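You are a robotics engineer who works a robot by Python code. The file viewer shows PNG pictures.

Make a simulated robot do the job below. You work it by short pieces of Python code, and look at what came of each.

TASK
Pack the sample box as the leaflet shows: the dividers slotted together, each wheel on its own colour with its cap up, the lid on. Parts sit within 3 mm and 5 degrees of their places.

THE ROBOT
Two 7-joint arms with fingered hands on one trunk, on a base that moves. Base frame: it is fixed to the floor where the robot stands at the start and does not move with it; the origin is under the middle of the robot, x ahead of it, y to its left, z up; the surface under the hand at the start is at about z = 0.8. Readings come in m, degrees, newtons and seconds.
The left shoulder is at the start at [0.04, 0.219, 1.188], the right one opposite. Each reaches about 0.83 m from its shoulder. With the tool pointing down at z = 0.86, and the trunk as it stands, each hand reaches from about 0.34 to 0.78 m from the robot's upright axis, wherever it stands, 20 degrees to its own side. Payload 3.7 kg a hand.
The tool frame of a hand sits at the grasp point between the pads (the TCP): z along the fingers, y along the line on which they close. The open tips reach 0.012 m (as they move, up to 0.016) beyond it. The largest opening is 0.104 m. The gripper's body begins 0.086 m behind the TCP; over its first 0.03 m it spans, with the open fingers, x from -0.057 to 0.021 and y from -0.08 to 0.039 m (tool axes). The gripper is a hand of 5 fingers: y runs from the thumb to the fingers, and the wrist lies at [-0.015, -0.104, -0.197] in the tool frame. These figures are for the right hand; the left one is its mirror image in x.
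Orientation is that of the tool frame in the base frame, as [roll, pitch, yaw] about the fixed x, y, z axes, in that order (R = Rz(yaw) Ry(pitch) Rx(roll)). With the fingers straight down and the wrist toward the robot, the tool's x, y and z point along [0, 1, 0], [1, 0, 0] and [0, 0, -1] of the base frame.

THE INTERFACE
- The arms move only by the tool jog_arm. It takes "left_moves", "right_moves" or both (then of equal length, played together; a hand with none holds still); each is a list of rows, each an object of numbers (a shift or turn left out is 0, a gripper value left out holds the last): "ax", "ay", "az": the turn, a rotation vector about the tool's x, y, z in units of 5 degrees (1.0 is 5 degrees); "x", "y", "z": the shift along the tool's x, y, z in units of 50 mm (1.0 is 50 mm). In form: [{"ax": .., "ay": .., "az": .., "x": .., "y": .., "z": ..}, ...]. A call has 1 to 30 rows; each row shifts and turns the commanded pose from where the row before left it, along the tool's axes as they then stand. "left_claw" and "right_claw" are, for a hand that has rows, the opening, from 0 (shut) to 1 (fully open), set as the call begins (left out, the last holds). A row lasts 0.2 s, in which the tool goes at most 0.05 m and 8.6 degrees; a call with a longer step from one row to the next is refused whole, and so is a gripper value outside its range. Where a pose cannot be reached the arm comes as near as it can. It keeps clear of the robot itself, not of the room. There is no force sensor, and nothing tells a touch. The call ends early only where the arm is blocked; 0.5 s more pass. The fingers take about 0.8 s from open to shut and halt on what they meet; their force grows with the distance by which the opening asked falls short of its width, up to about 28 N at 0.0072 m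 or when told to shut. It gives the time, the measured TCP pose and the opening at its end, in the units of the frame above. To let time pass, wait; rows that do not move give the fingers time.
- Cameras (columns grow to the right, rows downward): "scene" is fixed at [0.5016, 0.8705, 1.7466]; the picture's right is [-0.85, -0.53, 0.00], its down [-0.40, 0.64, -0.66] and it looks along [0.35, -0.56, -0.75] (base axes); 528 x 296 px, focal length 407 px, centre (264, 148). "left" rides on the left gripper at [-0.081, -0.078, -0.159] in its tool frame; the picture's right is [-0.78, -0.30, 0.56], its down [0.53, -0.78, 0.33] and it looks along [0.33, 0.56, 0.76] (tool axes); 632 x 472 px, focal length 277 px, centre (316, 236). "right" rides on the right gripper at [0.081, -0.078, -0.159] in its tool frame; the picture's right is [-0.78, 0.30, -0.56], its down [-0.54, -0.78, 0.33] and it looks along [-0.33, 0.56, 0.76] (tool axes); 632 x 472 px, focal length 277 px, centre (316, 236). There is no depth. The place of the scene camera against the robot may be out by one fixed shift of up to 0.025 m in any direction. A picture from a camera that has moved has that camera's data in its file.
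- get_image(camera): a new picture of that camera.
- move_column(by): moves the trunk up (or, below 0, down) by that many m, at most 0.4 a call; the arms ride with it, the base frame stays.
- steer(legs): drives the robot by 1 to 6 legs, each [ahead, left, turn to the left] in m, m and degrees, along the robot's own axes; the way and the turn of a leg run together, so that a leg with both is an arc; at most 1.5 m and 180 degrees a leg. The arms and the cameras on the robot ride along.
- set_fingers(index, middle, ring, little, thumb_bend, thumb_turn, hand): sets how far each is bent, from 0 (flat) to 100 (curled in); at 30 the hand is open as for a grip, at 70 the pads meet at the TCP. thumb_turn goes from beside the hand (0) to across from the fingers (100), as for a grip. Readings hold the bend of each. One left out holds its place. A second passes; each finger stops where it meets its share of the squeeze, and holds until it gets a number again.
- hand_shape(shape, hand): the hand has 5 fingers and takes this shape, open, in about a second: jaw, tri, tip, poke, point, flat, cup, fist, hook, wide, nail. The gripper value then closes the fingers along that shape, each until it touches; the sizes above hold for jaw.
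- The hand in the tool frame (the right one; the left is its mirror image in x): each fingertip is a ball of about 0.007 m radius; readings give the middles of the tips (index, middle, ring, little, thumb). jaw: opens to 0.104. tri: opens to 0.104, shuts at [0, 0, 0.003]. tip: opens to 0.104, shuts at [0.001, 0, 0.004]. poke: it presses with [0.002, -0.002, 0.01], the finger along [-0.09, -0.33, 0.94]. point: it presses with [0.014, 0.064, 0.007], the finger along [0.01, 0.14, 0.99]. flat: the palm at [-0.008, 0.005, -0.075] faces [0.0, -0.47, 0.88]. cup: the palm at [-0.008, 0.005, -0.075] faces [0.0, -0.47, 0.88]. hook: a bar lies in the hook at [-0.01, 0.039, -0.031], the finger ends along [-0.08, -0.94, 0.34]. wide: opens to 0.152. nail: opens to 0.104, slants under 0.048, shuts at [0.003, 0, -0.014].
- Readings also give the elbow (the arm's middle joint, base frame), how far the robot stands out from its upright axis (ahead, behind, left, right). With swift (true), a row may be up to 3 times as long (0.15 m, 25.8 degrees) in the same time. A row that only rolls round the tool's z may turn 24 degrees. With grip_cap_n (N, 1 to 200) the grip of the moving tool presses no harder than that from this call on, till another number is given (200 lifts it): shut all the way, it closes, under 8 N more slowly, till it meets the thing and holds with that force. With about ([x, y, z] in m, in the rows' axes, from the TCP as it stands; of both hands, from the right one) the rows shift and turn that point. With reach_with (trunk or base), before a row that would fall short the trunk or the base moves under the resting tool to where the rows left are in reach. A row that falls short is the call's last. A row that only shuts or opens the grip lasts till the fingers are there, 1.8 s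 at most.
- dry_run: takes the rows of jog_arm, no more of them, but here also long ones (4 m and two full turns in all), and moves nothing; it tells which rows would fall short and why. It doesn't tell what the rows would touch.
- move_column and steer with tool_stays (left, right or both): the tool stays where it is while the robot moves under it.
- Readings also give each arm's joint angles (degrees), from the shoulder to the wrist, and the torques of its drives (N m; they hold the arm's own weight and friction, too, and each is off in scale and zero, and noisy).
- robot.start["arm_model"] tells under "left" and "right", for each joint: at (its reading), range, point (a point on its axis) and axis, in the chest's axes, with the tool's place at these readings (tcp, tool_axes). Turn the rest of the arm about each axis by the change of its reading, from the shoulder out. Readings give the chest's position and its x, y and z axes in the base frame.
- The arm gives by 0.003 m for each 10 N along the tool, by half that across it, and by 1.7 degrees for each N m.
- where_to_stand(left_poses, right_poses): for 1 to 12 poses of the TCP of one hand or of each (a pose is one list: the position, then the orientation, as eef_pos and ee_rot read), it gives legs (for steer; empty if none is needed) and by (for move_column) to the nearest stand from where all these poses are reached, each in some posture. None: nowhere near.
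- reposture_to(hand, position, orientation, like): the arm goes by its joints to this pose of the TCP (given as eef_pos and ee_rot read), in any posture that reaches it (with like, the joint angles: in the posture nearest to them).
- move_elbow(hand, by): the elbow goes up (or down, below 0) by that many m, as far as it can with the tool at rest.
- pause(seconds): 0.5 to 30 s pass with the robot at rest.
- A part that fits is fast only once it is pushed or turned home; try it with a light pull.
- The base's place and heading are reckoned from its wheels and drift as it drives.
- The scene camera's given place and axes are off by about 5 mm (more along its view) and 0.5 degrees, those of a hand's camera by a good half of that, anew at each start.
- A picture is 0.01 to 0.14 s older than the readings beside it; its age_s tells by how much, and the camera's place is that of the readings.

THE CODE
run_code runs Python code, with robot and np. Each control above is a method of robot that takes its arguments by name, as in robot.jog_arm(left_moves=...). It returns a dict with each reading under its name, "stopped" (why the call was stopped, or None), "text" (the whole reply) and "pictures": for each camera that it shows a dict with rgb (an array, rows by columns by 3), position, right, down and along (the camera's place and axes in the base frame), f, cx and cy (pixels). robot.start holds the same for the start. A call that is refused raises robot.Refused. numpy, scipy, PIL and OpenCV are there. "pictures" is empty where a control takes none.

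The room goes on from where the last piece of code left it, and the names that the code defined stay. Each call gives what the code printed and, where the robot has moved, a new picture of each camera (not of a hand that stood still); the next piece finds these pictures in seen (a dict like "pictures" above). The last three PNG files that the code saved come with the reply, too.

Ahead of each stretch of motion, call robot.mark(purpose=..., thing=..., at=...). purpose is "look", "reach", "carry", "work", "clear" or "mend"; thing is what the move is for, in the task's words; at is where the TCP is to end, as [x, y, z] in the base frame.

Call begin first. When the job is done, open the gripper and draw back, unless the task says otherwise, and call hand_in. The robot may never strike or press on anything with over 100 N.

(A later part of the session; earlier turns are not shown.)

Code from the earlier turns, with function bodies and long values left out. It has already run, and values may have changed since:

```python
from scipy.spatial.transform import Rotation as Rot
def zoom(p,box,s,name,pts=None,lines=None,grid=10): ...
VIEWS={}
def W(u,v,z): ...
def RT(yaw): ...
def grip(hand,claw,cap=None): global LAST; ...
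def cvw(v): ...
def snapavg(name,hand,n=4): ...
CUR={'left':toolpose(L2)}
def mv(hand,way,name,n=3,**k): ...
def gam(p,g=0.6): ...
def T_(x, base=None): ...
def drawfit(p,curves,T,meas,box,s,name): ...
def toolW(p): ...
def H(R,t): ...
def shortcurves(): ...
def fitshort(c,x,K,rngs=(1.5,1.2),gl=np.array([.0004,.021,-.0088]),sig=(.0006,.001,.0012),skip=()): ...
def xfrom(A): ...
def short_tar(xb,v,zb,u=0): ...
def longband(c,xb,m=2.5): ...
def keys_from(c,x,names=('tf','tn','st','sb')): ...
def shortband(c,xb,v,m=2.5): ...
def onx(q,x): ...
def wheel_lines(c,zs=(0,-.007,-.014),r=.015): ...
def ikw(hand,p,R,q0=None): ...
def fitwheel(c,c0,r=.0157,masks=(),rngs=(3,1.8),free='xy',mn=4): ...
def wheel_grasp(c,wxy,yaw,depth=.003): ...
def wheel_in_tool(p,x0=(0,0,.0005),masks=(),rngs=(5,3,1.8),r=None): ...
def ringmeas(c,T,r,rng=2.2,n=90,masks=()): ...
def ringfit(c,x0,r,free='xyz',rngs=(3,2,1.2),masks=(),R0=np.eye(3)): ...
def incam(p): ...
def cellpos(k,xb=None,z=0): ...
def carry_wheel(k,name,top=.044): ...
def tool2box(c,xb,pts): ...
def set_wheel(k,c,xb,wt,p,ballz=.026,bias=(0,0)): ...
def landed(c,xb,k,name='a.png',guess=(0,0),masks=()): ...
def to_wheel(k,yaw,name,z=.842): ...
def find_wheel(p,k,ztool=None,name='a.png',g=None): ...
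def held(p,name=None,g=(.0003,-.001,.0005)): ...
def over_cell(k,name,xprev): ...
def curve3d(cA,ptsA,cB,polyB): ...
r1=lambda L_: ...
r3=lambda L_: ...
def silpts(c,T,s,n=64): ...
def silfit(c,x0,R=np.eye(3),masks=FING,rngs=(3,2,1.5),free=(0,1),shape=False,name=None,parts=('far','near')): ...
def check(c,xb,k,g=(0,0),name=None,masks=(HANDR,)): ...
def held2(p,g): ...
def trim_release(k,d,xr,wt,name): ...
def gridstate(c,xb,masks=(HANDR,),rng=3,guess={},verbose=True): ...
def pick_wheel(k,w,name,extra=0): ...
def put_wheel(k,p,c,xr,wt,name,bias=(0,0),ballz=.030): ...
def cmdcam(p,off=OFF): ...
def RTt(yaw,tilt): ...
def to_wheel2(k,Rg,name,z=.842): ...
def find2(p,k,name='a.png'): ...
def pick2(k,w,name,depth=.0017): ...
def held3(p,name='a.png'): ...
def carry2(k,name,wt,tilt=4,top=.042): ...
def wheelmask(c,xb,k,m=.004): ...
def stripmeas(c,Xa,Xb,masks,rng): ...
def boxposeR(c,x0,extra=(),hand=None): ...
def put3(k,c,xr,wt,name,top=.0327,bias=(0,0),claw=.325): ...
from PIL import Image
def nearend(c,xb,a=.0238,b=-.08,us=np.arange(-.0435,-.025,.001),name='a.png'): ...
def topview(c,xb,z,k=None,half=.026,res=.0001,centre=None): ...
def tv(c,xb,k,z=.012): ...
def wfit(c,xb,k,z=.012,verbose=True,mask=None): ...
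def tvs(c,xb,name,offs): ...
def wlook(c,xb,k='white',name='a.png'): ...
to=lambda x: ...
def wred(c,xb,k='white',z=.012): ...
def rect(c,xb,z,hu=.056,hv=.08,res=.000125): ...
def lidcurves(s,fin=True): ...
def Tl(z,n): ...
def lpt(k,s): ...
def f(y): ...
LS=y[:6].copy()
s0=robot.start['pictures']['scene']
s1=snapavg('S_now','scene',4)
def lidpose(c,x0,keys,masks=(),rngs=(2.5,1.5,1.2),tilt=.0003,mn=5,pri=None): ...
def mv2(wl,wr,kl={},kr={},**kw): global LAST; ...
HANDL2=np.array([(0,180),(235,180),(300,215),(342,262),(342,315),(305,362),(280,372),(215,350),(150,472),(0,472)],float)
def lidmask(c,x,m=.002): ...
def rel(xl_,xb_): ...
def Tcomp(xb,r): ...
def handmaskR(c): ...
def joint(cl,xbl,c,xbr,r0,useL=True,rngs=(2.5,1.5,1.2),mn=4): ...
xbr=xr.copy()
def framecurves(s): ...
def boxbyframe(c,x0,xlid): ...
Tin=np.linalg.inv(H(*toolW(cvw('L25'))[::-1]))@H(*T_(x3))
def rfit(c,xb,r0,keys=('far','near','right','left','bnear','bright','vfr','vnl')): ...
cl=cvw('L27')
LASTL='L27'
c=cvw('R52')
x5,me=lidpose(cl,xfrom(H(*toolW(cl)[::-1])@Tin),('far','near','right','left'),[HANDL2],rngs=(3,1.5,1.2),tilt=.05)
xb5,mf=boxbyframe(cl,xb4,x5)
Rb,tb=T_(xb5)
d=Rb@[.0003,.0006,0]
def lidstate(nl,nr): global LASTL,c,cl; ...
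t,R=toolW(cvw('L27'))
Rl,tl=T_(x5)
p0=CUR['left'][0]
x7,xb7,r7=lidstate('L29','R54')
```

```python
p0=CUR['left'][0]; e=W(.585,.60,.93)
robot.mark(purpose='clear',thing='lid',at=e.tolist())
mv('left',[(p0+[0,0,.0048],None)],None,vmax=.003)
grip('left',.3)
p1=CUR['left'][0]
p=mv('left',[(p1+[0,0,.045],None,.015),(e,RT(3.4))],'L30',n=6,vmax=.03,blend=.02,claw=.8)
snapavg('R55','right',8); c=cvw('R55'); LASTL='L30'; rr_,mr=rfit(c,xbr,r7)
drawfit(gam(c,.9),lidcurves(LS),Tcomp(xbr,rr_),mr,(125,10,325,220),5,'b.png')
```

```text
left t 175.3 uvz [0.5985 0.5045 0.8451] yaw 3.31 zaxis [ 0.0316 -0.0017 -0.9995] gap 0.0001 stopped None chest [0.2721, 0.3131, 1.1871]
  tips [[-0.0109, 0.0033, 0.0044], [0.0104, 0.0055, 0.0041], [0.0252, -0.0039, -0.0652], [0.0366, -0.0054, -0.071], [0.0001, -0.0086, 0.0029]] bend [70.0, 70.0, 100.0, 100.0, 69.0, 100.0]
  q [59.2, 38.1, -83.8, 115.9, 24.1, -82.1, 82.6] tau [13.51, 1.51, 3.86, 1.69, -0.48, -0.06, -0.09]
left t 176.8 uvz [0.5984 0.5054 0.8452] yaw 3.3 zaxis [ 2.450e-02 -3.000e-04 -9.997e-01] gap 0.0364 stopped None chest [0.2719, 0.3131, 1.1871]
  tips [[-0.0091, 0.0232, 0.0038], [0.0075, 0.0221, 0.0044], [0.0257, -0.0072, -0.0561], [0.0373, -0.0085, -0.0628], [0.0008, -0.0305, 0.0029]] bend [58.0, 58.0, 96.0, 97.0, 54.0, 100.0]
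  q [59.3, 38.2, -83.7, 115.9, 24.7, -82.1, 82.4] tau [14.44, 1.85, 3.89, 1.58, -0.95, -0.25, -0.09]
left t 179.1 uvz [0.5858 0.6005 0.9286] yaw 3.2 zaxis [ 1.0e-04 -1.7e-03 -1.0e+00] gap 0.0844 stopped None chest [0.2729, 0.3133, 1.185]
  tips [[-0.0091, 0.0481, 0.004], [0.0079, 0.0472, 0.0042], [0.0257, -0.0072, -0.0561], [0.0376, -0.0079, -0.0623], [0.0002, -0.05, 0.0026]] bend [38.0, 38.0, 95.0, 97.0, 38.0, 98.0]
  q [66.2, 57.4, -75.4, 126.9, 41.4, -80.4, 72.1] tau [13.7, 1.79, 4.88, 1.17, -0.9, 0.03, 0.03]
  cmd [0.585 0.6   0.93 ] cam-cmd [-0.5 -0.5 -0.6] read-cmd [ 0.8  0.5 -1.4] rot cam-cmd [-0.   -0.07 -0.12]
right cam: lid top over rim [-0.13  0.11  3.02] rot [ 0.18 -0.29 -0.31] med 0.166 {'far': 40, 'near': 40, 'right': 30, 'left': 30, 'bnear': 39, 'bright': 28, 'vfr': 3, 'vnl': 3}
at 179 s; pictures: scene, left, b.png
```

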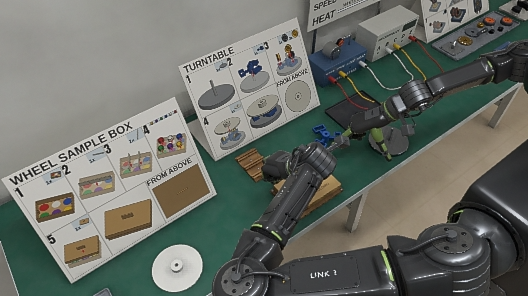

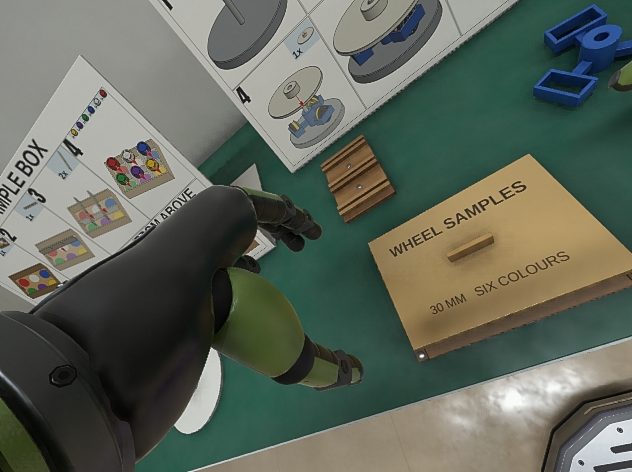

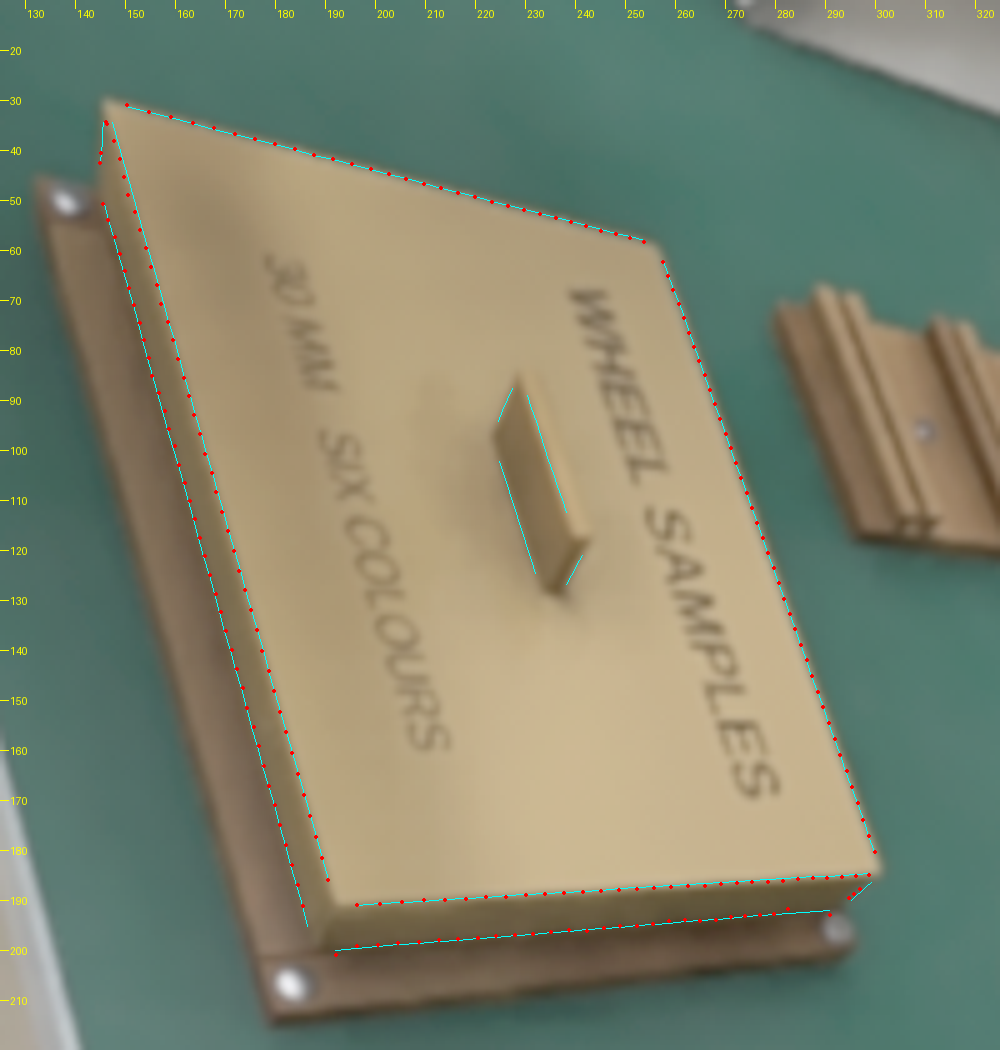

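```python
robot.mark(purpose='clear',thing='sample box',at=CUR['right'][0].tolist())
LAST=robot.hand_shape(shape='jaw',hand='right'); print(LAST['right_finger_gap'],LAST['right_bend'],LAST['left_finger_gap'],LAST['stopped'])
s2=snapavg('S_end','scene',6)
up=lambda a:np.array(Image.fromarray(a).resize((1056,592),Image.BICUBIC))
Image.fromarray(np.vstack([up(s0['rgb']),up(s2['rgb'])])).save('a.png')
```

```text
0.0961 [31.0, 32.0, 35.0, 40.0, 33.0, 96.0] 0.0844 None
at 181 s; pictures: scene, right, a.png
```

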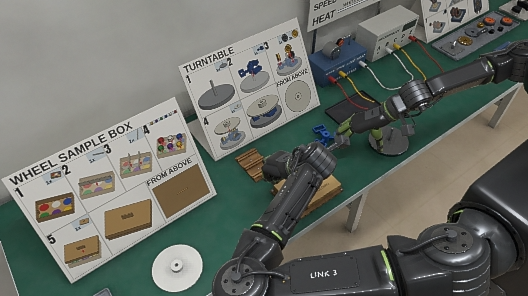

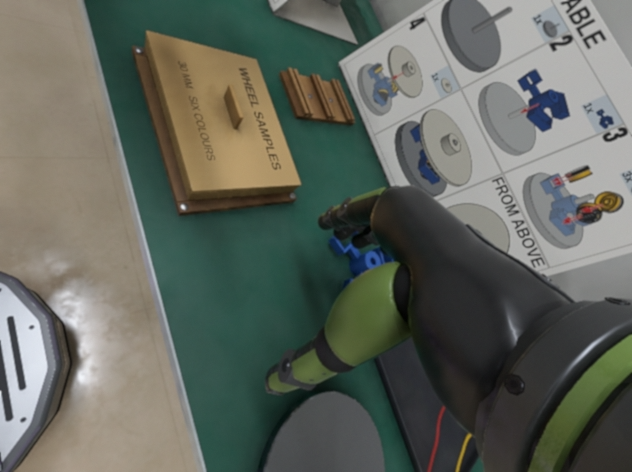

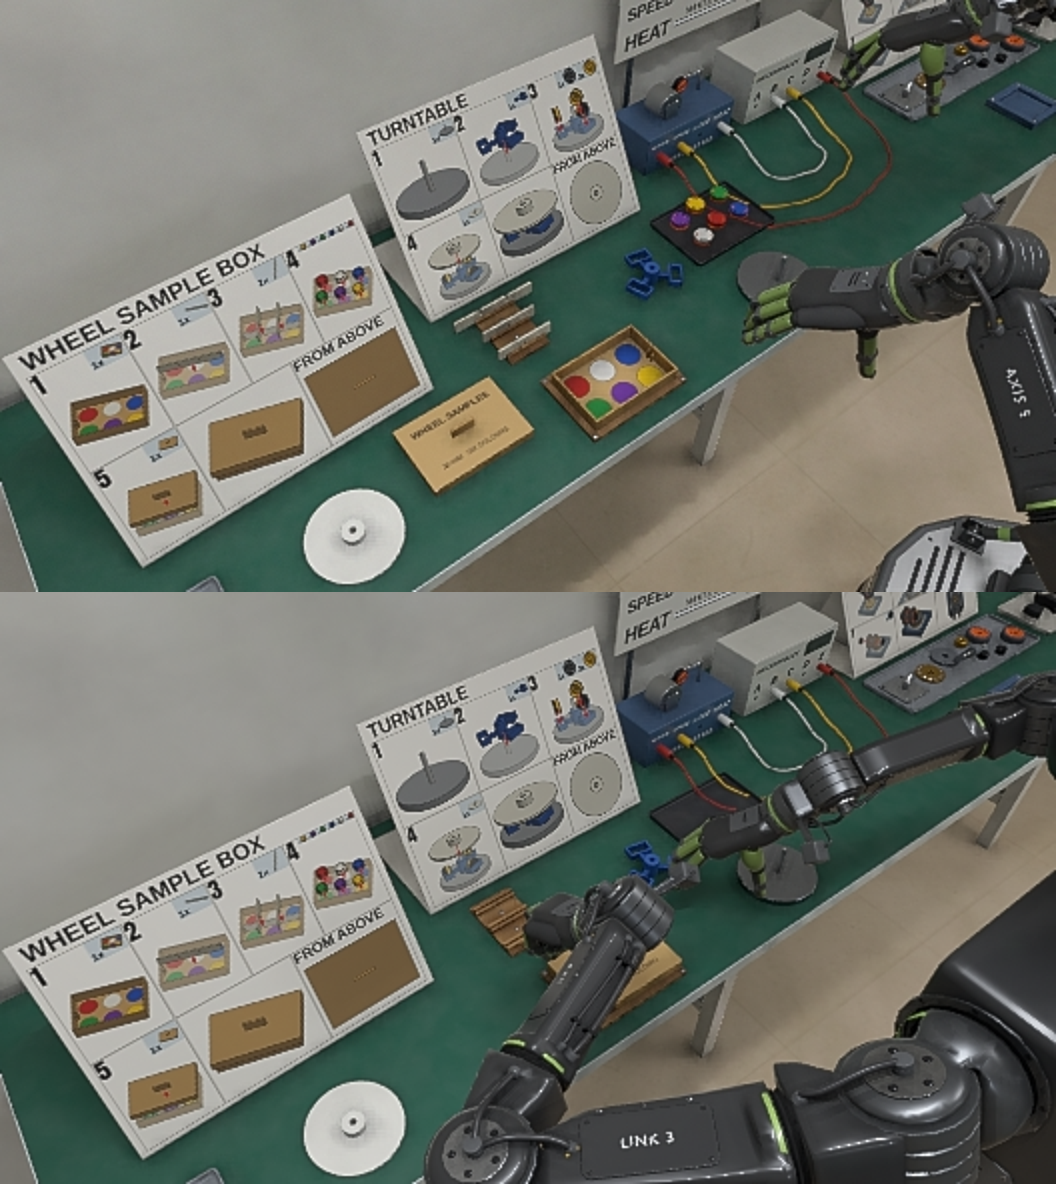

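Request:
hand_in()

```text
Handed in.
```

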